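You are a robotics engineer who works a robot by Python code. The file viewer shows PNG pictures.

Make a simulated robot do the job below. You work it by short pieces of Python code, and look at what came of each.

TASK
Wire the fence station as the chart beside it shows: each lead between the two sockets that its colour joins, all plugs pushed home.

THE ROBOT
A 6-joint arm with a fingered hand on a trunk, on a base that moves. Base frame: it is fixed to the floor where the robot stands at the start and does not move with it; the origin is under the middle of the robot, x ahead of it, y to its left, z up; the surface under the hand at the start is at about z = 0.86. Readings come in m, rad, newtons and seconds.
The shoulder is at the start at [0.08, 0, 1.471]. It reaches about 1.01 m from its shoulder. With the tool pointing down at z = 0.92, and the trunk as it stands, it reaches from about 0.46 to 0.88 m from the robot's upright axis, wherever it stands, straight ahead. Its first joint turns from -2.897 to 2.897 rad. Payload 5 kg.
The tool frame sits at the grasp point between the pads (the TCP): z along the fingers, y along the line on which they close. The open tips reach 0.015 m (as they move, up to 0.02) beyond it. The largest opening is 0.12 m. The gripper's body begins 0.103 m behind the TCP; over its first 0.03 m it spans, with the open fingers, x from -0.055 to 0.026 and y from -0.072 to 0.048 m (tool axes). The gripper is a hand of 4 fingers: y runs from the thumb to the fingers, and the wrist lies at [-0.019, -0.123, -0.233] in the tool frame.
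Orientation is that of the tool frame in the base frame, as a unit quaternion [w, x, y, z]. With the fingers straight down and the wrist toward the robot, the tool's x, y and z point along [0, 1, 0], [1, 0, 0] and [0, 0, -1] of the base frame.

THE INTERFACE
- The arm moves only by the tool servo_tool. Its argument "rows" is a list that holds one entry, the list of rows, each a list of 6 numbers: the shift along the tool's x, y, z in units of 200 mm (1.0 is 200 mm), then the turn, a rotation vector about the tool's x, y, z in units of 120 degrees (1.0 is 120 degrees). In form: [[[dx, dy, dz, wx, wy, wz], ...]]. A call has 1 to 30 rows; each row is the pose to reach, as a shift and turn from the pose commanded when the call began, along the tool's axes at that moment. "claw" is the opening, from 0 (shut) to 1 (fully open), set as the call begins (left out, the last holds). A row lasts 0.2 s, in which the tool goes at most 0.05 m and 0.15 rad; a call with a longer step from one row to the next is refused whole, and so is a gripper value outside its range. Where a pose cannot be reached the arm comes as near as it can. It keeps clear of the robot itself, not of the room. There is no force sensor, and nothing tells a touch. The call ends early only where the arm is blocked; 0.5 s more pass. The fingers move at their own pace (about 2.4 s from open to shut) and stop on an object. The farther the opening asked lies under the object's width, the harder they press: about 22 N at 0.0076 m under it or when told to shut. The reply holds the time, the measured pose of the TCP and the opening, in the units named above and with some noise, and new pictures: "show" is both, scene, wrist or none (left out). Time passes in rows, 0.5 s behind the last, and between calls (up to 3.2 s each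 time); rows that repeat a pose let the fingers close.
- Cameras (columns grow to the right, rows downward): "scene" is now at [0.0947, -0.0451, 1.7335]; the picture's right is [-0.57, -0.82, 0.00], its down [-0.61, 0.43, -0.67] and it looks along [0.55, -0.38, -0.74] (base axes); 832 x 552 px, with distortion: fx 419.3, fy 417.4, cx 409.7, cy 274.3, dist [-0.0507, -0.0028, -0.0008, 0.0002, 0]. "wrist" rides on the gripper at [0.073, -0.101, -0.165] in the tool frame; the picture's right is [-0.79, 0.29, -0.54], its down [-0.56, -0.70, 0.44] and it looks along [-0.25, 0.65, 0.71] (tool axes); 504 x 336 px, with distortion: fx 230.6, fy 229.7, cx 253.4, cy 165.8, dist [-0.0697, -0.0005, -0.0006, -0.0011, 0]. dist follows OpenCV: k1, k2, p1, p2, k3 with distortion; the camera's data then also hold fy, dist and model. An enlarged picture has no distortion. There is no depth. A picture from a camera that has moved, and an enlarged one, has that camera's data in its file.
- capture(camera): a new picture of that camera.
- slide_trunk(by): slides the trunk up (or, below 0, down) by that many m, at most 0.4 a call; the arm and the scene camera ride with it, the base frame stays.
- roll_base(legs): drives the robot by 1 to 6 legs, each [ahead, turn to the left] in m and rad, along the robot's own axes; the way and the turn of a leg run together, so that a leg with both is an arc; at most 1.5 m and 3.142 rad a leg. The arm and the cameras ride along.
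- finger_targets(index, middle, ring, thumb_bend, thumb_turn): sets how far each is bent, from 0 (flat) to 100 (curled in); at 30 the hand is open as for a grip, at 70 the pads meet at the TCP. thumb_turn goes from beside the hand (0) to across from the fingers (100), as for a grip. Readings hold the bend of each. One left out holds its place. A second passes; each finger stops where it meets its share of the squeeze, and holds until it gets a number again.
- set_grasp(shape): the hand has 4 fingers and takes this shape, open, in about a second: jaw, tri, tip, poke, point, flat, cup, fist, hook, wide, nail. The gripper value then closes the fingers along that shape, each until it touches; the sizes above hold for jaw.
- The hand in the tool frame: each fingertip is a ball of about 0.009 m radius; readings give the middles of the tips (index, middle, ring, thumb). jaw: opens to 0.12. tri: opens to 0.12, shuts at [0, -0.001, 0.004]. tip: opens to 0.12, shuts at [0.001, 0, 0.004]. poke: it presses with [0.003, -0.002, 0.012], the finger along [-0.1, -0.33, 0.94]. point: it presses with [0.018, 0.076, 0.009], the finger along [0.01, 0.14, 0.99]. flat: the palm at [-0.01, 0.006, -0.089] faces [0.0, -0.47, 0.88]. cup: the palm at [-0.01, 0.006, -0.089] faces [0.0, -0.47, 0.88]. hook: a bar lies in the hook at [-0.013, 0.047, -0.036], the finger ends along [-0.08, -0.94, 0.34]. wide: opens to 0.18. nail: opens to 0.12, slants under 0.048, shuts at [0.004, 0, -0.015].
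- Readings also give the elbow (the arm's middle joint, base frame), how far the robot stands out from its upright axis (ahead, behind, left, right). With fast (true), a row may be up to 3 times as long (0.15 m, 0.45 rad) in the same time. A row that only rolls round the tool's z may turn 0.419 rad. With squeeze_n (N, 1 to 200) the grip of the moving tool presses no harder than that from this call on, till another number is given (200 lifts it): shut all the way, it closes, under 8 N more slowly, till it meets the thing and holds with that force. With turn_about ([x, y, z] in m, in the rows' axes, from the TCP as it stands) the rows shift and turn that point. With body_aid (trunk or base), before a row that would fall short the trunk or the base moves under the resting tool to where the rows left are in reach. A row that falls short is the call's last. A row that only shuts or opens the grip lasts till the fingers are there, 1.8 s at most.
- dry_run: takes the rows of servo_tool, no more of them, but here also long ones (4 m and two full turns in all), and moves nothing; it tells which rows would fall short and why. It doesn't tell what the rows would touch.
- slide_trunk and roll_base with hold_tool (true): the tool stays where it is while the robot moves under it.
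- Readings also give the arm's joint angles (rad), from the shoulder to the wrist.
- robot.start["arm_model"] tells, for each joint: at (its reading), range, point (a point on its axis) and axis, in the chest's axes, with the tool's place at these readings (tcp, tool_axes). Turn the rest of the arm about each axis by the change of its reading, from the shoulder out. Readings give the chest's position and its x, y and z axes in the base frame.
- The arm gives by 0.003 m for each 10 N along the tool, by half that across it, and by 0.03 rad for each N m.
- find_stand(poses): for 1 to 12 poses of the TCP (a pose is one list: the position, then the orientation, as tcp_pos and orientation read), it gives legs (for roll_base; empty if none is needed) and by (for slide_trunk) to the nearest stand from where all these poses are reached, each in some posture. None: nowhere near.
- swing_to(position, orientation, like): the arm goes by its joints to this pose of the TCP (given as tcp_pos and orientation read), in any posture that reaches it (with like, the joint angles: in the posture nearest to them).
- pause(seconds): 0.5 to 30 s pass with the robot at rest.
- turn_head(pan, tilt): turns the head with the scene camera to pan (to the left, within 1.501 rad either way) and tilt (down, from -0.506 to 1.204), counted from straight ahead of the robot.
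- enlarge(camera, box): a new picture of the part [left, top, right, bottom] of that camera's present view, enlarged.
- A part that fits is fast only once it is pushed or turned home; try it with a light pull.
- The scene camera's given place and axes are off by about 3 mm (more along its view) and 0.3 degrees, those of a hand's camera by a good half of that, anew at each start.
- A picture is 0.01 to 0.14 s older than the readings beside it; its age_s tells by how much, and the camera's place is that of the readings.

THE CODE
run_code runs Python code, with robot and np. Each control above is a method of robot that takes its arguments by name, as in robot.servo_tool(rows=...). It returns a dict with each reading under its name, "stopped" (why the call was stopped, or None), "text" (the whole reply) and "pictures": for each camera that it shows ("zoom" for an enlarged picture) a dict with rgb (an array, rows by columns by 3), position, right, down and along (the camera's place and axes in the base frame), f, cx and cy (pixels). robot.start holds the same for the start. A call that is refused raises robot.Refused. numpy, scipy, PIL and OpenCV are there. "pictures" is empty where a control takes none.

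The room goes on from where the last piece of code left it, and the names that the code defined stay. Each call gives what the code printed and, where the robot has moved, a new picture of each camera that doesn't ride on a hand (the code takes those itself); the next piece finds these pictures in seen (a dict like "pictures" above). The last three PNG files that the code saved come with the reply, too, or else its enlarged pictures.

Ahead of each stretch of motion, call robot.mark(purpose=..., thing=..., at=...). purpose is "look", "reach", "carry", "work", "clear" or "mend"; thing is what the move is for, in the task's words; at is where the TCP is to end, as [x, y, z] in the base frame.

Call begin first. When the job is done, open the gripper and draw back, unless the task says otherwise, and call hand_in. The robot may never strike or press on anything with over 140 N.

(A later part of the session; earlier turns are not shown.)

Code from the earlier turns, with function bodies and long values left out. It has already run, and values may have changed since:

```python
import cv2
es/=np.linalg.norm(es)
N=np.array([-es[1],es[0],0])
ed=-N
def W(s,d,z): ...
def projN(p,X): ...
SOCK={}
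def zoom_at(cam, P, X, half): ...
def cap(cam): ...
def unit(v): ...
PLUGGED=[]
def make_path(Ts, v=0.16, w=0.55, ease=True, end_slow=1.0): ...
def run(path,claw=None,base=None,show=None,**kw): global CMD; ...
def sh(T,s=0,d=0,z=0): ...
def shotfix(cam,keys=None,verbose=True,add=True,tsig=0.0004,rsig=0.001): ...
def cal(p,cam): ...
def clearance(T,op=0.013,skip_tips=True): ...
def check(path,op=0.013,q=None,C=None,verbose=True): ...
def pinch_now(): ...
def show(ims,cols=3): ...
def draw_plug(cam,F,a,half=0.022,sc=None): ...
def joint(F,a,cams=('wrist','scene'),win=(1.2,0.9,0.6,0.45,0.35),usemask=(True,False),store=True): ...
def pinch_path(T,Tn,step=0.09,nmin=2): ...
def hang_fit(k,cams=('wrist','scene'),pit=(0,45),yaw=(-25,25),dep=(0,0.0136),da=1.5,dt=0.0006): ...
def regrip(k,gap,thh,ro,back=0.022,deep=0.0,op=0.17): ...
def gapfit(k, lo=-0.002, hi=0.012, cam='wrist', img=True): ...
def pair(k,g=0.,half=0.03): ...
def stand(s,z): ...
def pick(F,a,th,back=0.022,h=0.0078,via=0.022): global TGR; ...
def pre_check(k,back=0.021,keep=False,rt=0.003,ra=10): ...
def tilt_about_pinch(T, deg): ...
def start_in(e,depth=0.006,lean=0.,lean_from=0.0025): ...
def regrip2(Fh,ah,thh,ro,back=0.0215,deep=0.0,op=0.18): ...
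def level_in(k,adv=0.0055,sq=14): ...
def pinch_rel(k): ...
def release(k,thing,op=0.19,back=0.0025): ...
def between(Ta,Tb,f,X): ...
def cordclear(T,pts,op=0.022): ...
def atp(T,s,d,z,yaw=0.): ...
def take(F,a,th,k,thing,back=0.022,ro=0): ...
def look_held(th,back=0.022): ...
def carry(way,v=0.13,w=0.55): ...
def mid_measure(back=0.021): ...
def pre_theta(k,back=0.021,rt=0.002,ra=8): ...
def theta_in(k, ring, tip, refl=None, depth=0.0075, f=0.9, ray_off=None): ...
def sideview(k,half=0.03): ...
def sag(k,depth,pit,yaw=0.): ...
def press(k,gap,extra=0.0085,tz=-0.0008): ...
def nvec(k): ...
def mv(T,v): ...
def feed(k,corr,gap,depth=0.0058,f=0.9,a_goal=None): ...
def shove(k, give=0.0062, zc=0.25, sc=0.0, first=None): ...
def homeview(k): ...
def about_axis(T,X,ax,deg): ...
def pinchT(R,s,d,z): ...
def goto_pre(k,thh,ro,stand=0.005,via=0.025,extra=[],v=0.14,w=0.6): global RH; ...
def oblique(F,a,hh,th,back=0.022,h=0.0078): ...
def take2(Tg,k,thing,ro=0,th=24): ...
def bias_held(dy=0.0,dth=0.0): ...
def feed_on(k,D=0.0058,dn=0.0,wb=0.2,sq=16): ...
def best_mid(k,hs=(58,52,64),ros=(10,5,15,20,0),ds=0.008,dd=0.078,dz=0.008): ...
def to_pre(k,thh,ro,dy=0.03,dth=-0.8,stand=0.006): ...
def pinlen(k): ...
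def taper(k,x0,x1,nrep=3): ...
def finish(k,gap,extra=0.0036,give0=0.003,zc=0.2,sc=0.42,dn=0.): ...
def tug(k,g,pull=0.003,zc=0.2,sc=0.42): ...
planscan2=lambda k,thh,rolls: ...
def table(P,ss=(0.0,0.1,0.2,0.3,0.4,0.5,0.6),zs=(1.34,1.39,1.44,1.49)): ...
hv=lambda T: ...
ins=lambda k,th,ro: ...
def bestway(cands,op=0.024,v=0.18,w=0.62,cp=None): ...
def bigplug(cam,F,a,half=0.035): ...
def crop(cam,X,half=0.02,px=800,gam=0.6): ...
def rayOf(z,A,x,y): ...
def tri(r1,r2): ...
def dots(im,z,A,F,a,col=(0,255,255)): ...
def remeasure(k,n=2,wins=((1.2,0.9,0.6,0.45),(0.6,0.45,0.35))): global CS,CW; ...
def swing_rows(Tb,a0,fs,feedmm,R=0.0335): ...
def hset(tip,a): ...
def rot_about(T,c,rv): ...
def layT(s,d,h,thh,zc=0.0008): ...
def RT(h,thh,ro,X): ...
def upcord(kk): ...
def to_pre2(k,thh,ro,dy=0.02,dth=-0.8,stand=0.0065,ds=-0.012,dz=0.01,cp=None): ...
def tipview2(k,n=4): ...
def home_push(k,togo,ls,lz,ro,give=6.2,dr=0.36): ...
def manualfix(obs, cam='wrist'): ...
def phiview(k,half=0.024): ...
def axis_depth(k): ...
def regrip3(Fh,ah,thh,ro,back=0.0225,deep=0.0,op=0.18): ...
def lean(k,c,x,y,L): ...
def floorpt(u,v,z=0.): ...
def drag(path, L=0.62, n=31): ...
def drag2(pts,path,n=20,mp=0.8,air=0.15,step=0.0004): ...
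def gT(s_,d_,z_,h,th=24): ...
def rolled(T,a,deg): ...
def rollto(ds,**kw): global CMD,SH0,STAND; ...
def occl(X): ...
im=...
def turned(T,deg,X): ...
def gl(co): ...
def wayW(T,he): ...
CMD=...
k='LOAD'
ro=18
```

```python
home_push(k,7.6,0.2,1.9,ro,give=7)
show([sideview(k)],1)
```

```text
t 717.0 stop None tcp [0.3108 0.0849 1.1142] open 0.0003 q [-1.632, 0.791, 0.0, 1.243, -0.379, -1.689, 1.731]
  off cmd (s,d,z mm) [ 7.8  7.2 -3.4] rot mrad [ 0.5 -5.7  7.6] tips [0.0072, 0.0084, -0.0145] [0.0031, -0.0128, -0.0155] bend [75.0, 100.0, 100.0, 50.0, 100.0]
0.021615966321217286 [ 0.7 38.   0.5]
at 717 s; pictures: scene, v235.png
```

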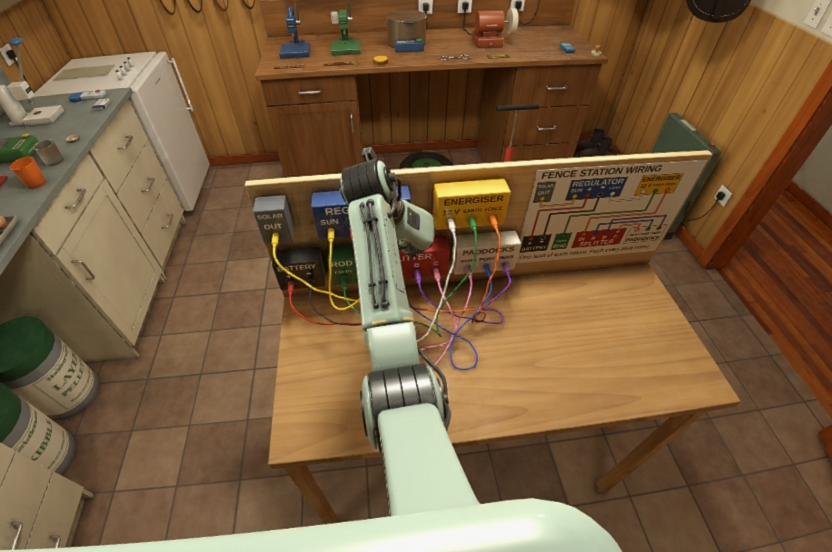

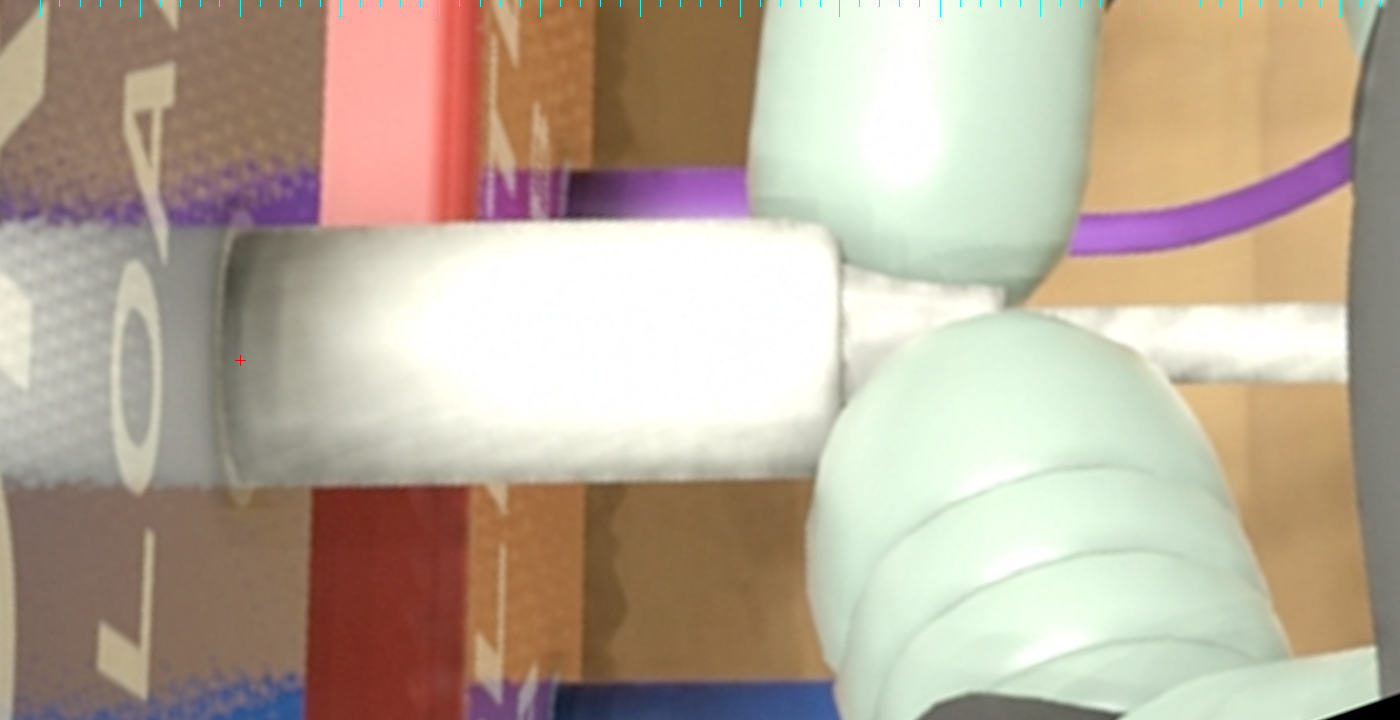

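```python
tug(k,0.007,sc=0.33,zc=-0.05)
show([sideview(k)],1)
```

```text
t 717.8 stop None tcp [0.3105 0.0866 1.1158] open 0.0003 q [-1.63, 0.775, 0.0, 1.278, -0.377, -1.7, 1.723]
  off cmd (s,d,z mm) [ 5.1 -1.1 -1.4] rot mrad [ 4.  -4.8  2. ] tips [0.0072, 0.0084, -0.0145] [0.0031, -0.0128, -0.0155] bend [75.0, 100.0, 100.0, 50.0, 100.0]
 pinch [ 0.5 39.3  1. ]
at 718 s; pictures: scene, v236.png
```

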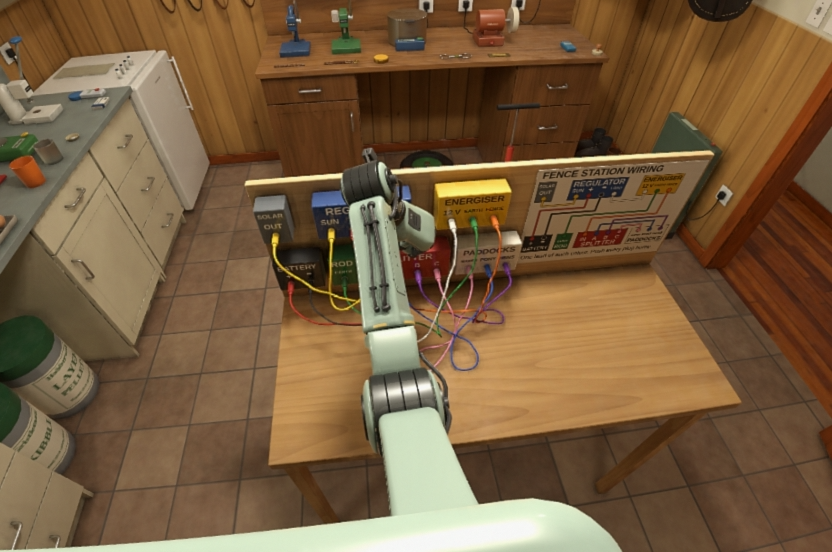

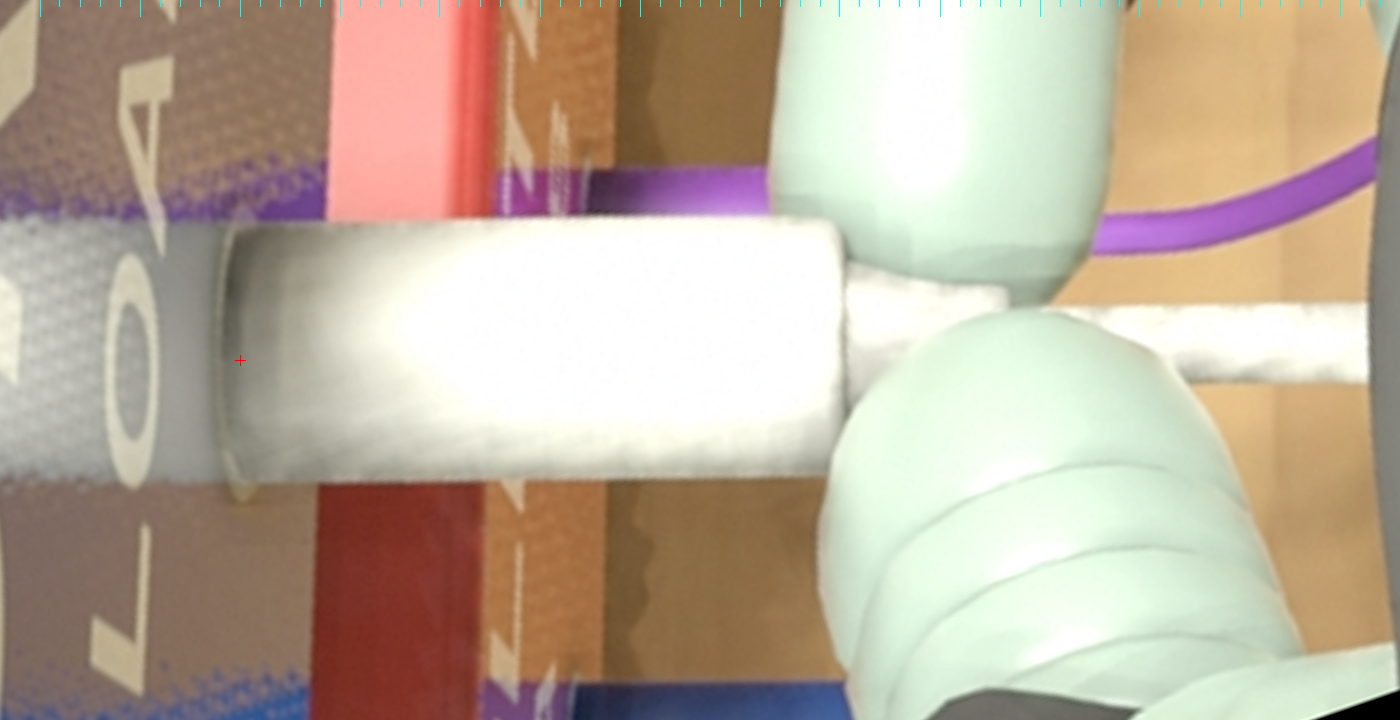

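```python
T0_,T1_=release(k,'white lead',op=0.17,back=0.0015)
shotfix('wrist',add=False,tsig=0.001,verbose=False)
def seat(cam,kk,W_=480,Hh=300):
    P=cal(cap(cam),cam);u,v,zz=projN(P,SOCK[kk]-0.012*N);h_,w_=P['rgb'].shape[:2]
    if not(zz>0.03 and 8<u<w_-8 and 8<v<h_-8): return None
    z=cal(zoom_at(cam,cap(cam),SOCK[kk]-0.015*N,0.033),cam);vv_=unit(SOCK[kk]-z['position']);n=unit(np.cross(N,vv_));n*=np.sign(n@es) if abs(n@es)>0.05 else 1
    gx=np.arange(W_)*1e-4-0.010;gy=(np.arange(Hh)-Hh/2)*1e-4;G=SOCK[kk]+gx[None,:,None]*ed-gy[:,None,None]*n
    u,v,_=projN(z,G);c_=cv2.remap(z['rgb'],u.astype(np.float32),v.astype(np.float32),cv2.INTER_CUBIC);c_=(255*(c_/255.)**0.7).astype(np.uint8).copy()
    for t in(0,30): cv2.line(c_,(100+10*t,0),(100+10*t,14),(0,255,255),1)
    cv2.putText(c_,kk,(4,Hh-8),0,0.8,(255,255,255),2);return c_
ims=[im for kk in SOCK if (im:=seat('wrist',kk)) is not None];print(len(ims),PLUGGED);show(ims,4)
```

```text
t 718.6 stop None tcp [0.3106 0.0852 1.1155] open 0.0218 q [-1.63, 0.778, 0.0, 1.272, -0.375, -1.695, 1.717]
  off cmd (s,d,z mm) [ 5.3 -1.  -1.7] rot mrad [ 4.9 -5.3 -1.8] tips [0.0043, 0.02, -0.0149] [0.0031, -0.0209, -0.0169] bend [72.0, 93.0, 95.0, 48.0, 100.0]
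14 ['B', 'HENS', 'ROD', 'C', 'PONY', 'MARES', 'A', 'IN', 'FENCE', 'R+', 'EARTH', 'R-', 'B-', 'B+', '12V', 'SUN', 'OUT', 'LOAD']
at 719 s; pictures: scene, v237.png
```

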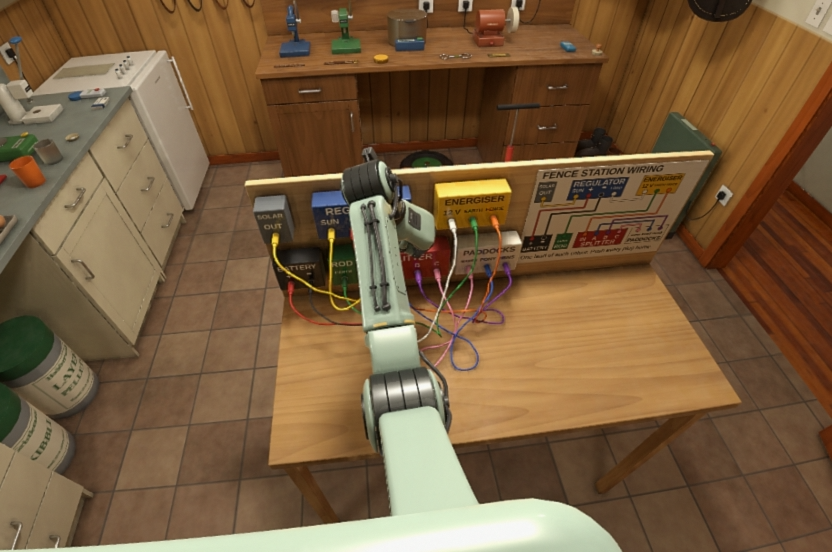

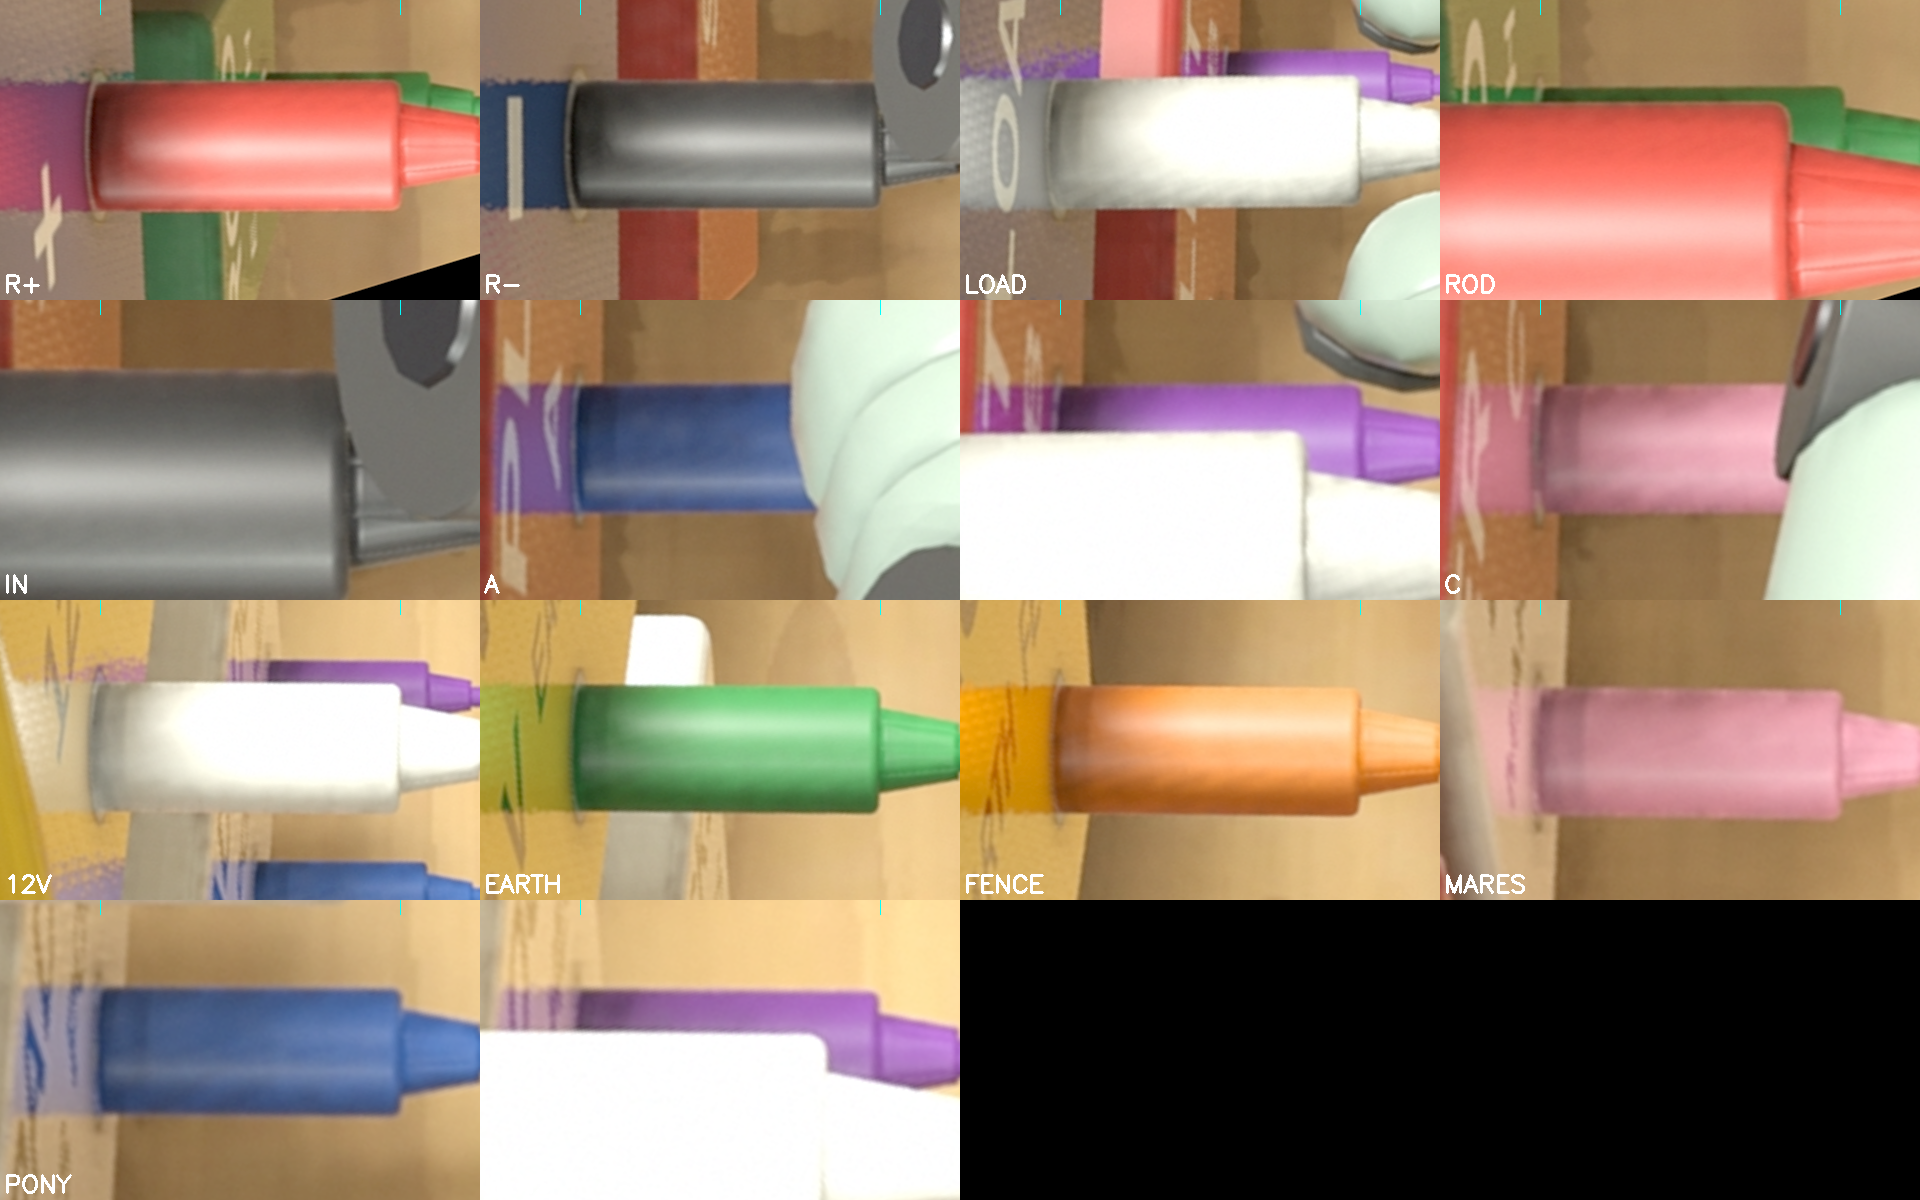

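```python
Te=gT(0.66,0.36,1.10,40,th=20);Tmid=between(T1_,Te,0.2,W(0.345,0.165,1.19))
cpa=sum([upcord(x) for x in('LOAD','R-','12V','EARTH','FENCE')],[])+[W(.3,.16,1.06),W(.27,.18,1.02)]
path=make_path([T0_,T1_,Tmid,between(T1_,Te,0.55,W(0.48,0.29,1.17)),Te],v=0.18,w=0.62);ok,q=check(path,0.024)
print([float(round(cordclear(T,cpa,0.022),3)) for T in path]);n1=6;print([float(round(cordclear(T,cpa,0.09),3)) for T in path[n1:]],clearance(path[n1],0.09))
if ok:
    robot.mark(purpose='clear',thing='white lead',at=Te[:3,3].tolist())
    p1=make_path([T0_,T1_,Tmid],v=0.16,w=0.6);check(p1,0.022);run(p1,base=T0_)
    p2=make_path([Tmid,between(T1_,Te,0.55,W(0.48,0.29,1.17)),Te],v=0.18,w=0.62);ok,q=check(p2,0.09)
    if ok: run(p2,base=CMD,claw=1.0,squeeze_n=200)
```

```text
rows 18 ik err 0.0001 margin 0.04 elbow 1.29 step 0.13 forearm 0.258 q [-0.77  0.33  1.91  0.23 -1.55  0.27] {'table': (0.2351, 2, 17), 'board': (0.0775, 0, 0), 'box': (0.0315, 0, 0), 'plug': (0.0073, 0, 0)}
[0.01, 0.021, 0.049, 0.081, 0.099, 0.109, 0.123, 0.14, 0.153, 0.166, 0.175, 0.187, 0.2, 0.214, 0.229, 0.241, 0.249, 0.251]
[0.101, 0.117, 0.132, 0.145, 0.157, 0.171, 0.186, 0.202, 0.219, 0.234, 0.243, 0.245] {'table': (0.3171, 2), 'board': (0.1956, 0), 'box': (0.1496, 0), 'plug': (0.1161, 0)}
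rows 7 ik err 0.0001 margin 0.06 elbow 1.29 step 0.12 forearm 0.277 q [-1.57  0.67  1.72 -0.39 -1.94  1.4 ] {'table': (0.2593, 2, 0), 'board': (0.0768, 0, 0), 'box': (0.0308, 0, 0), 'plug': (0.0059, 0, 0)}
t 720.5 stop None tcp [0.346  0.1672 1.1887] open 0.0201 q [-1.571, 0.668, 0.0, 1.728, -0.393, -1.936, 1.395]
  off cmd (s,d,z mm) [ 1.   2.2 -1.3] rot mrad [-6.9  3.2 -2.5] tips [0.0043, 0.02, -0.0149] [0.0033, -0.0197, -0.0156] bend [72.0, 93.0, 95.0, 48.0, 100.0]
rows 14 ik err 0.0001 margin 0.04 elbow 1.74 step 0.11 forearm 0.259 q [-0.77  0.34  1.9   0.23 -1.55  0.27] {'table': (0.2273, 2, 13), 'board': (0.1482, 0, 0), 'box': (0.1022, 0, 0), 'plug': (0.0787, 0, 0)}
t 723.9 stop None tcp [0.6629 0.3589 1.0842] open 0.1067 q [-0.759, 0.34, 0.0, 1.897, 0.237, -1.545, 0.257]
  off cmd (s,d,z mm) [5.2 0.1 0.8] rot mrad [-5.1 -2.8 -5.3] tips [-0.0002, 0.068, 0.0034] [0.0001, -0.0688, 0.002] bend [31.0, 93.0, 95.0, 34.0, 97.0]
at 724 s; pictures: scene
```

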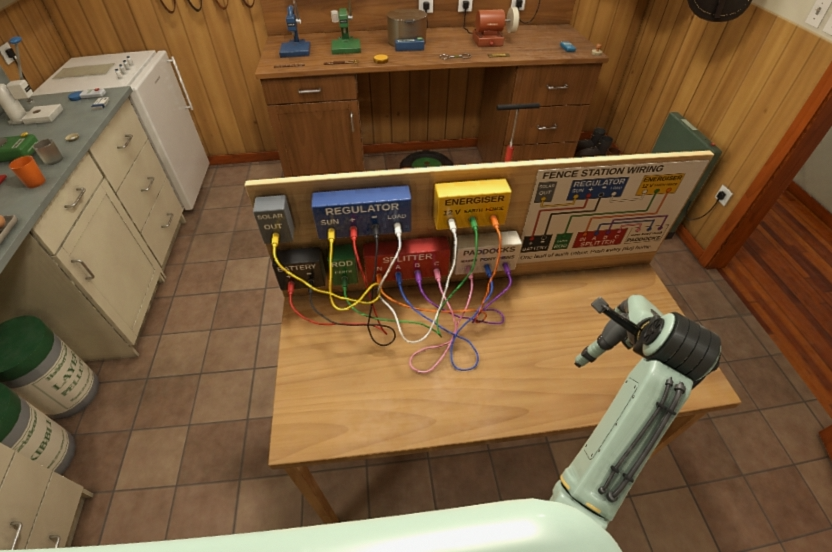

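```python
shotfix('scene',add=False)
g=lambda z,w:cv2.resize(z,(w,int(w*z.shape[0]/z.shape[1])),interpolation=cv2.INTER_CUBIC)
a1=robot.enlarge(camera='scene',box=[245,175,535,380])['pictures']['zoom']['rgb']
a2_=robot.enlarge(camera='scene',box=[518,150,712,275])['pictures']['zoom']['rgb']
show([g(a1,1000),g(a2_,990)],2)
ims=[im for kk in SOCK if (im:=seat('scene',kk)) is not None];print(len(ims));show(ims,4)
```

```text
fix scene [] [0. 0. 0. 0. 0. 0.] rms 0.00
18
at 733 s; pictures: v238.png, v239.png
```

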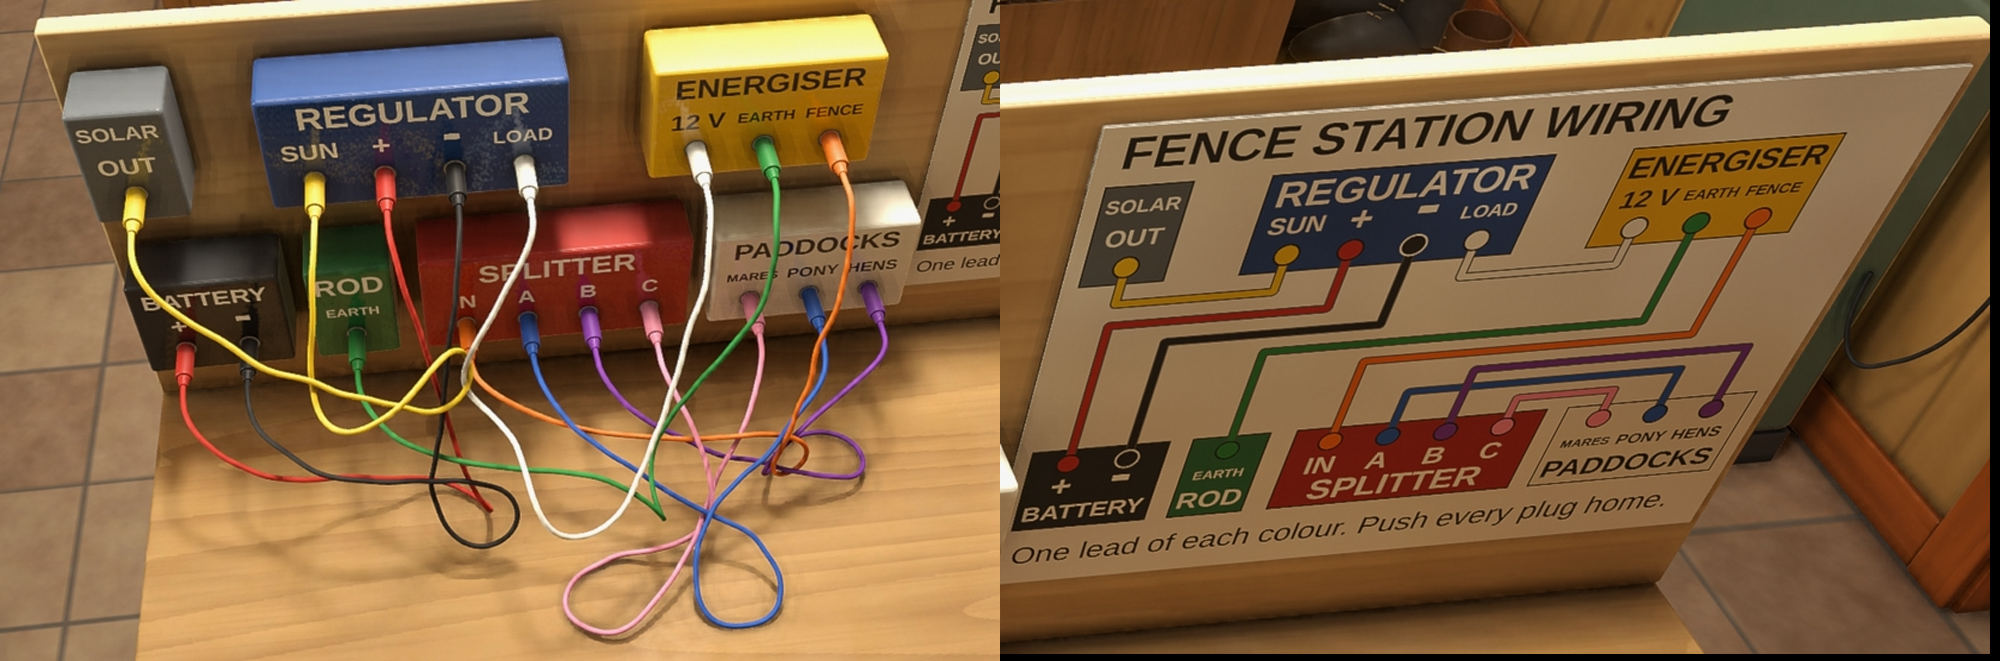

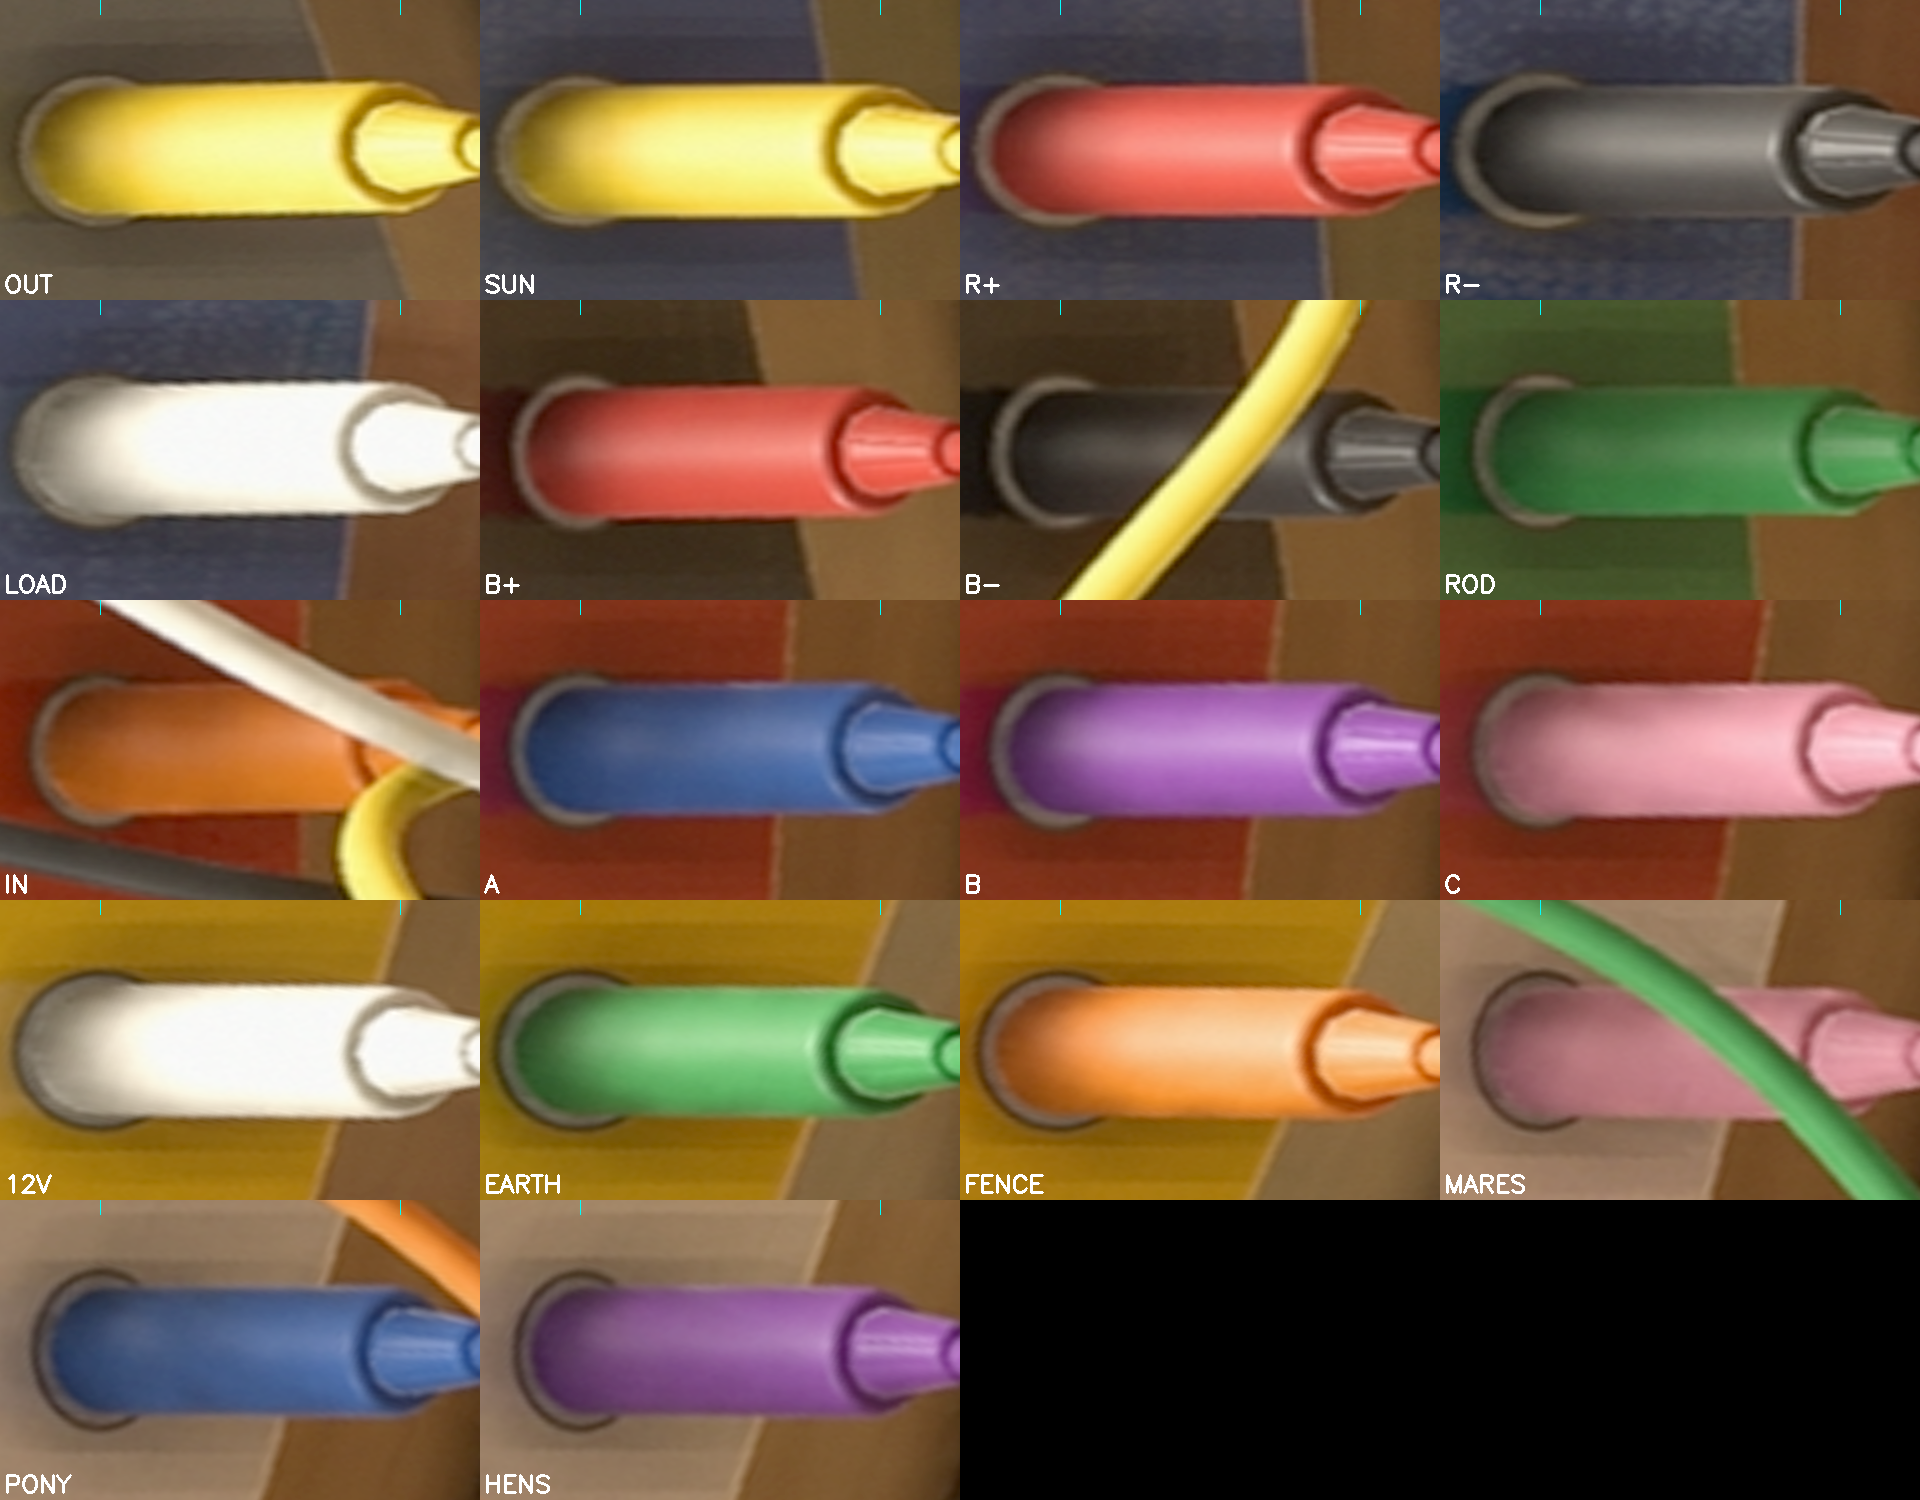

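Request:
hand_in()

```text
Handed in.
```

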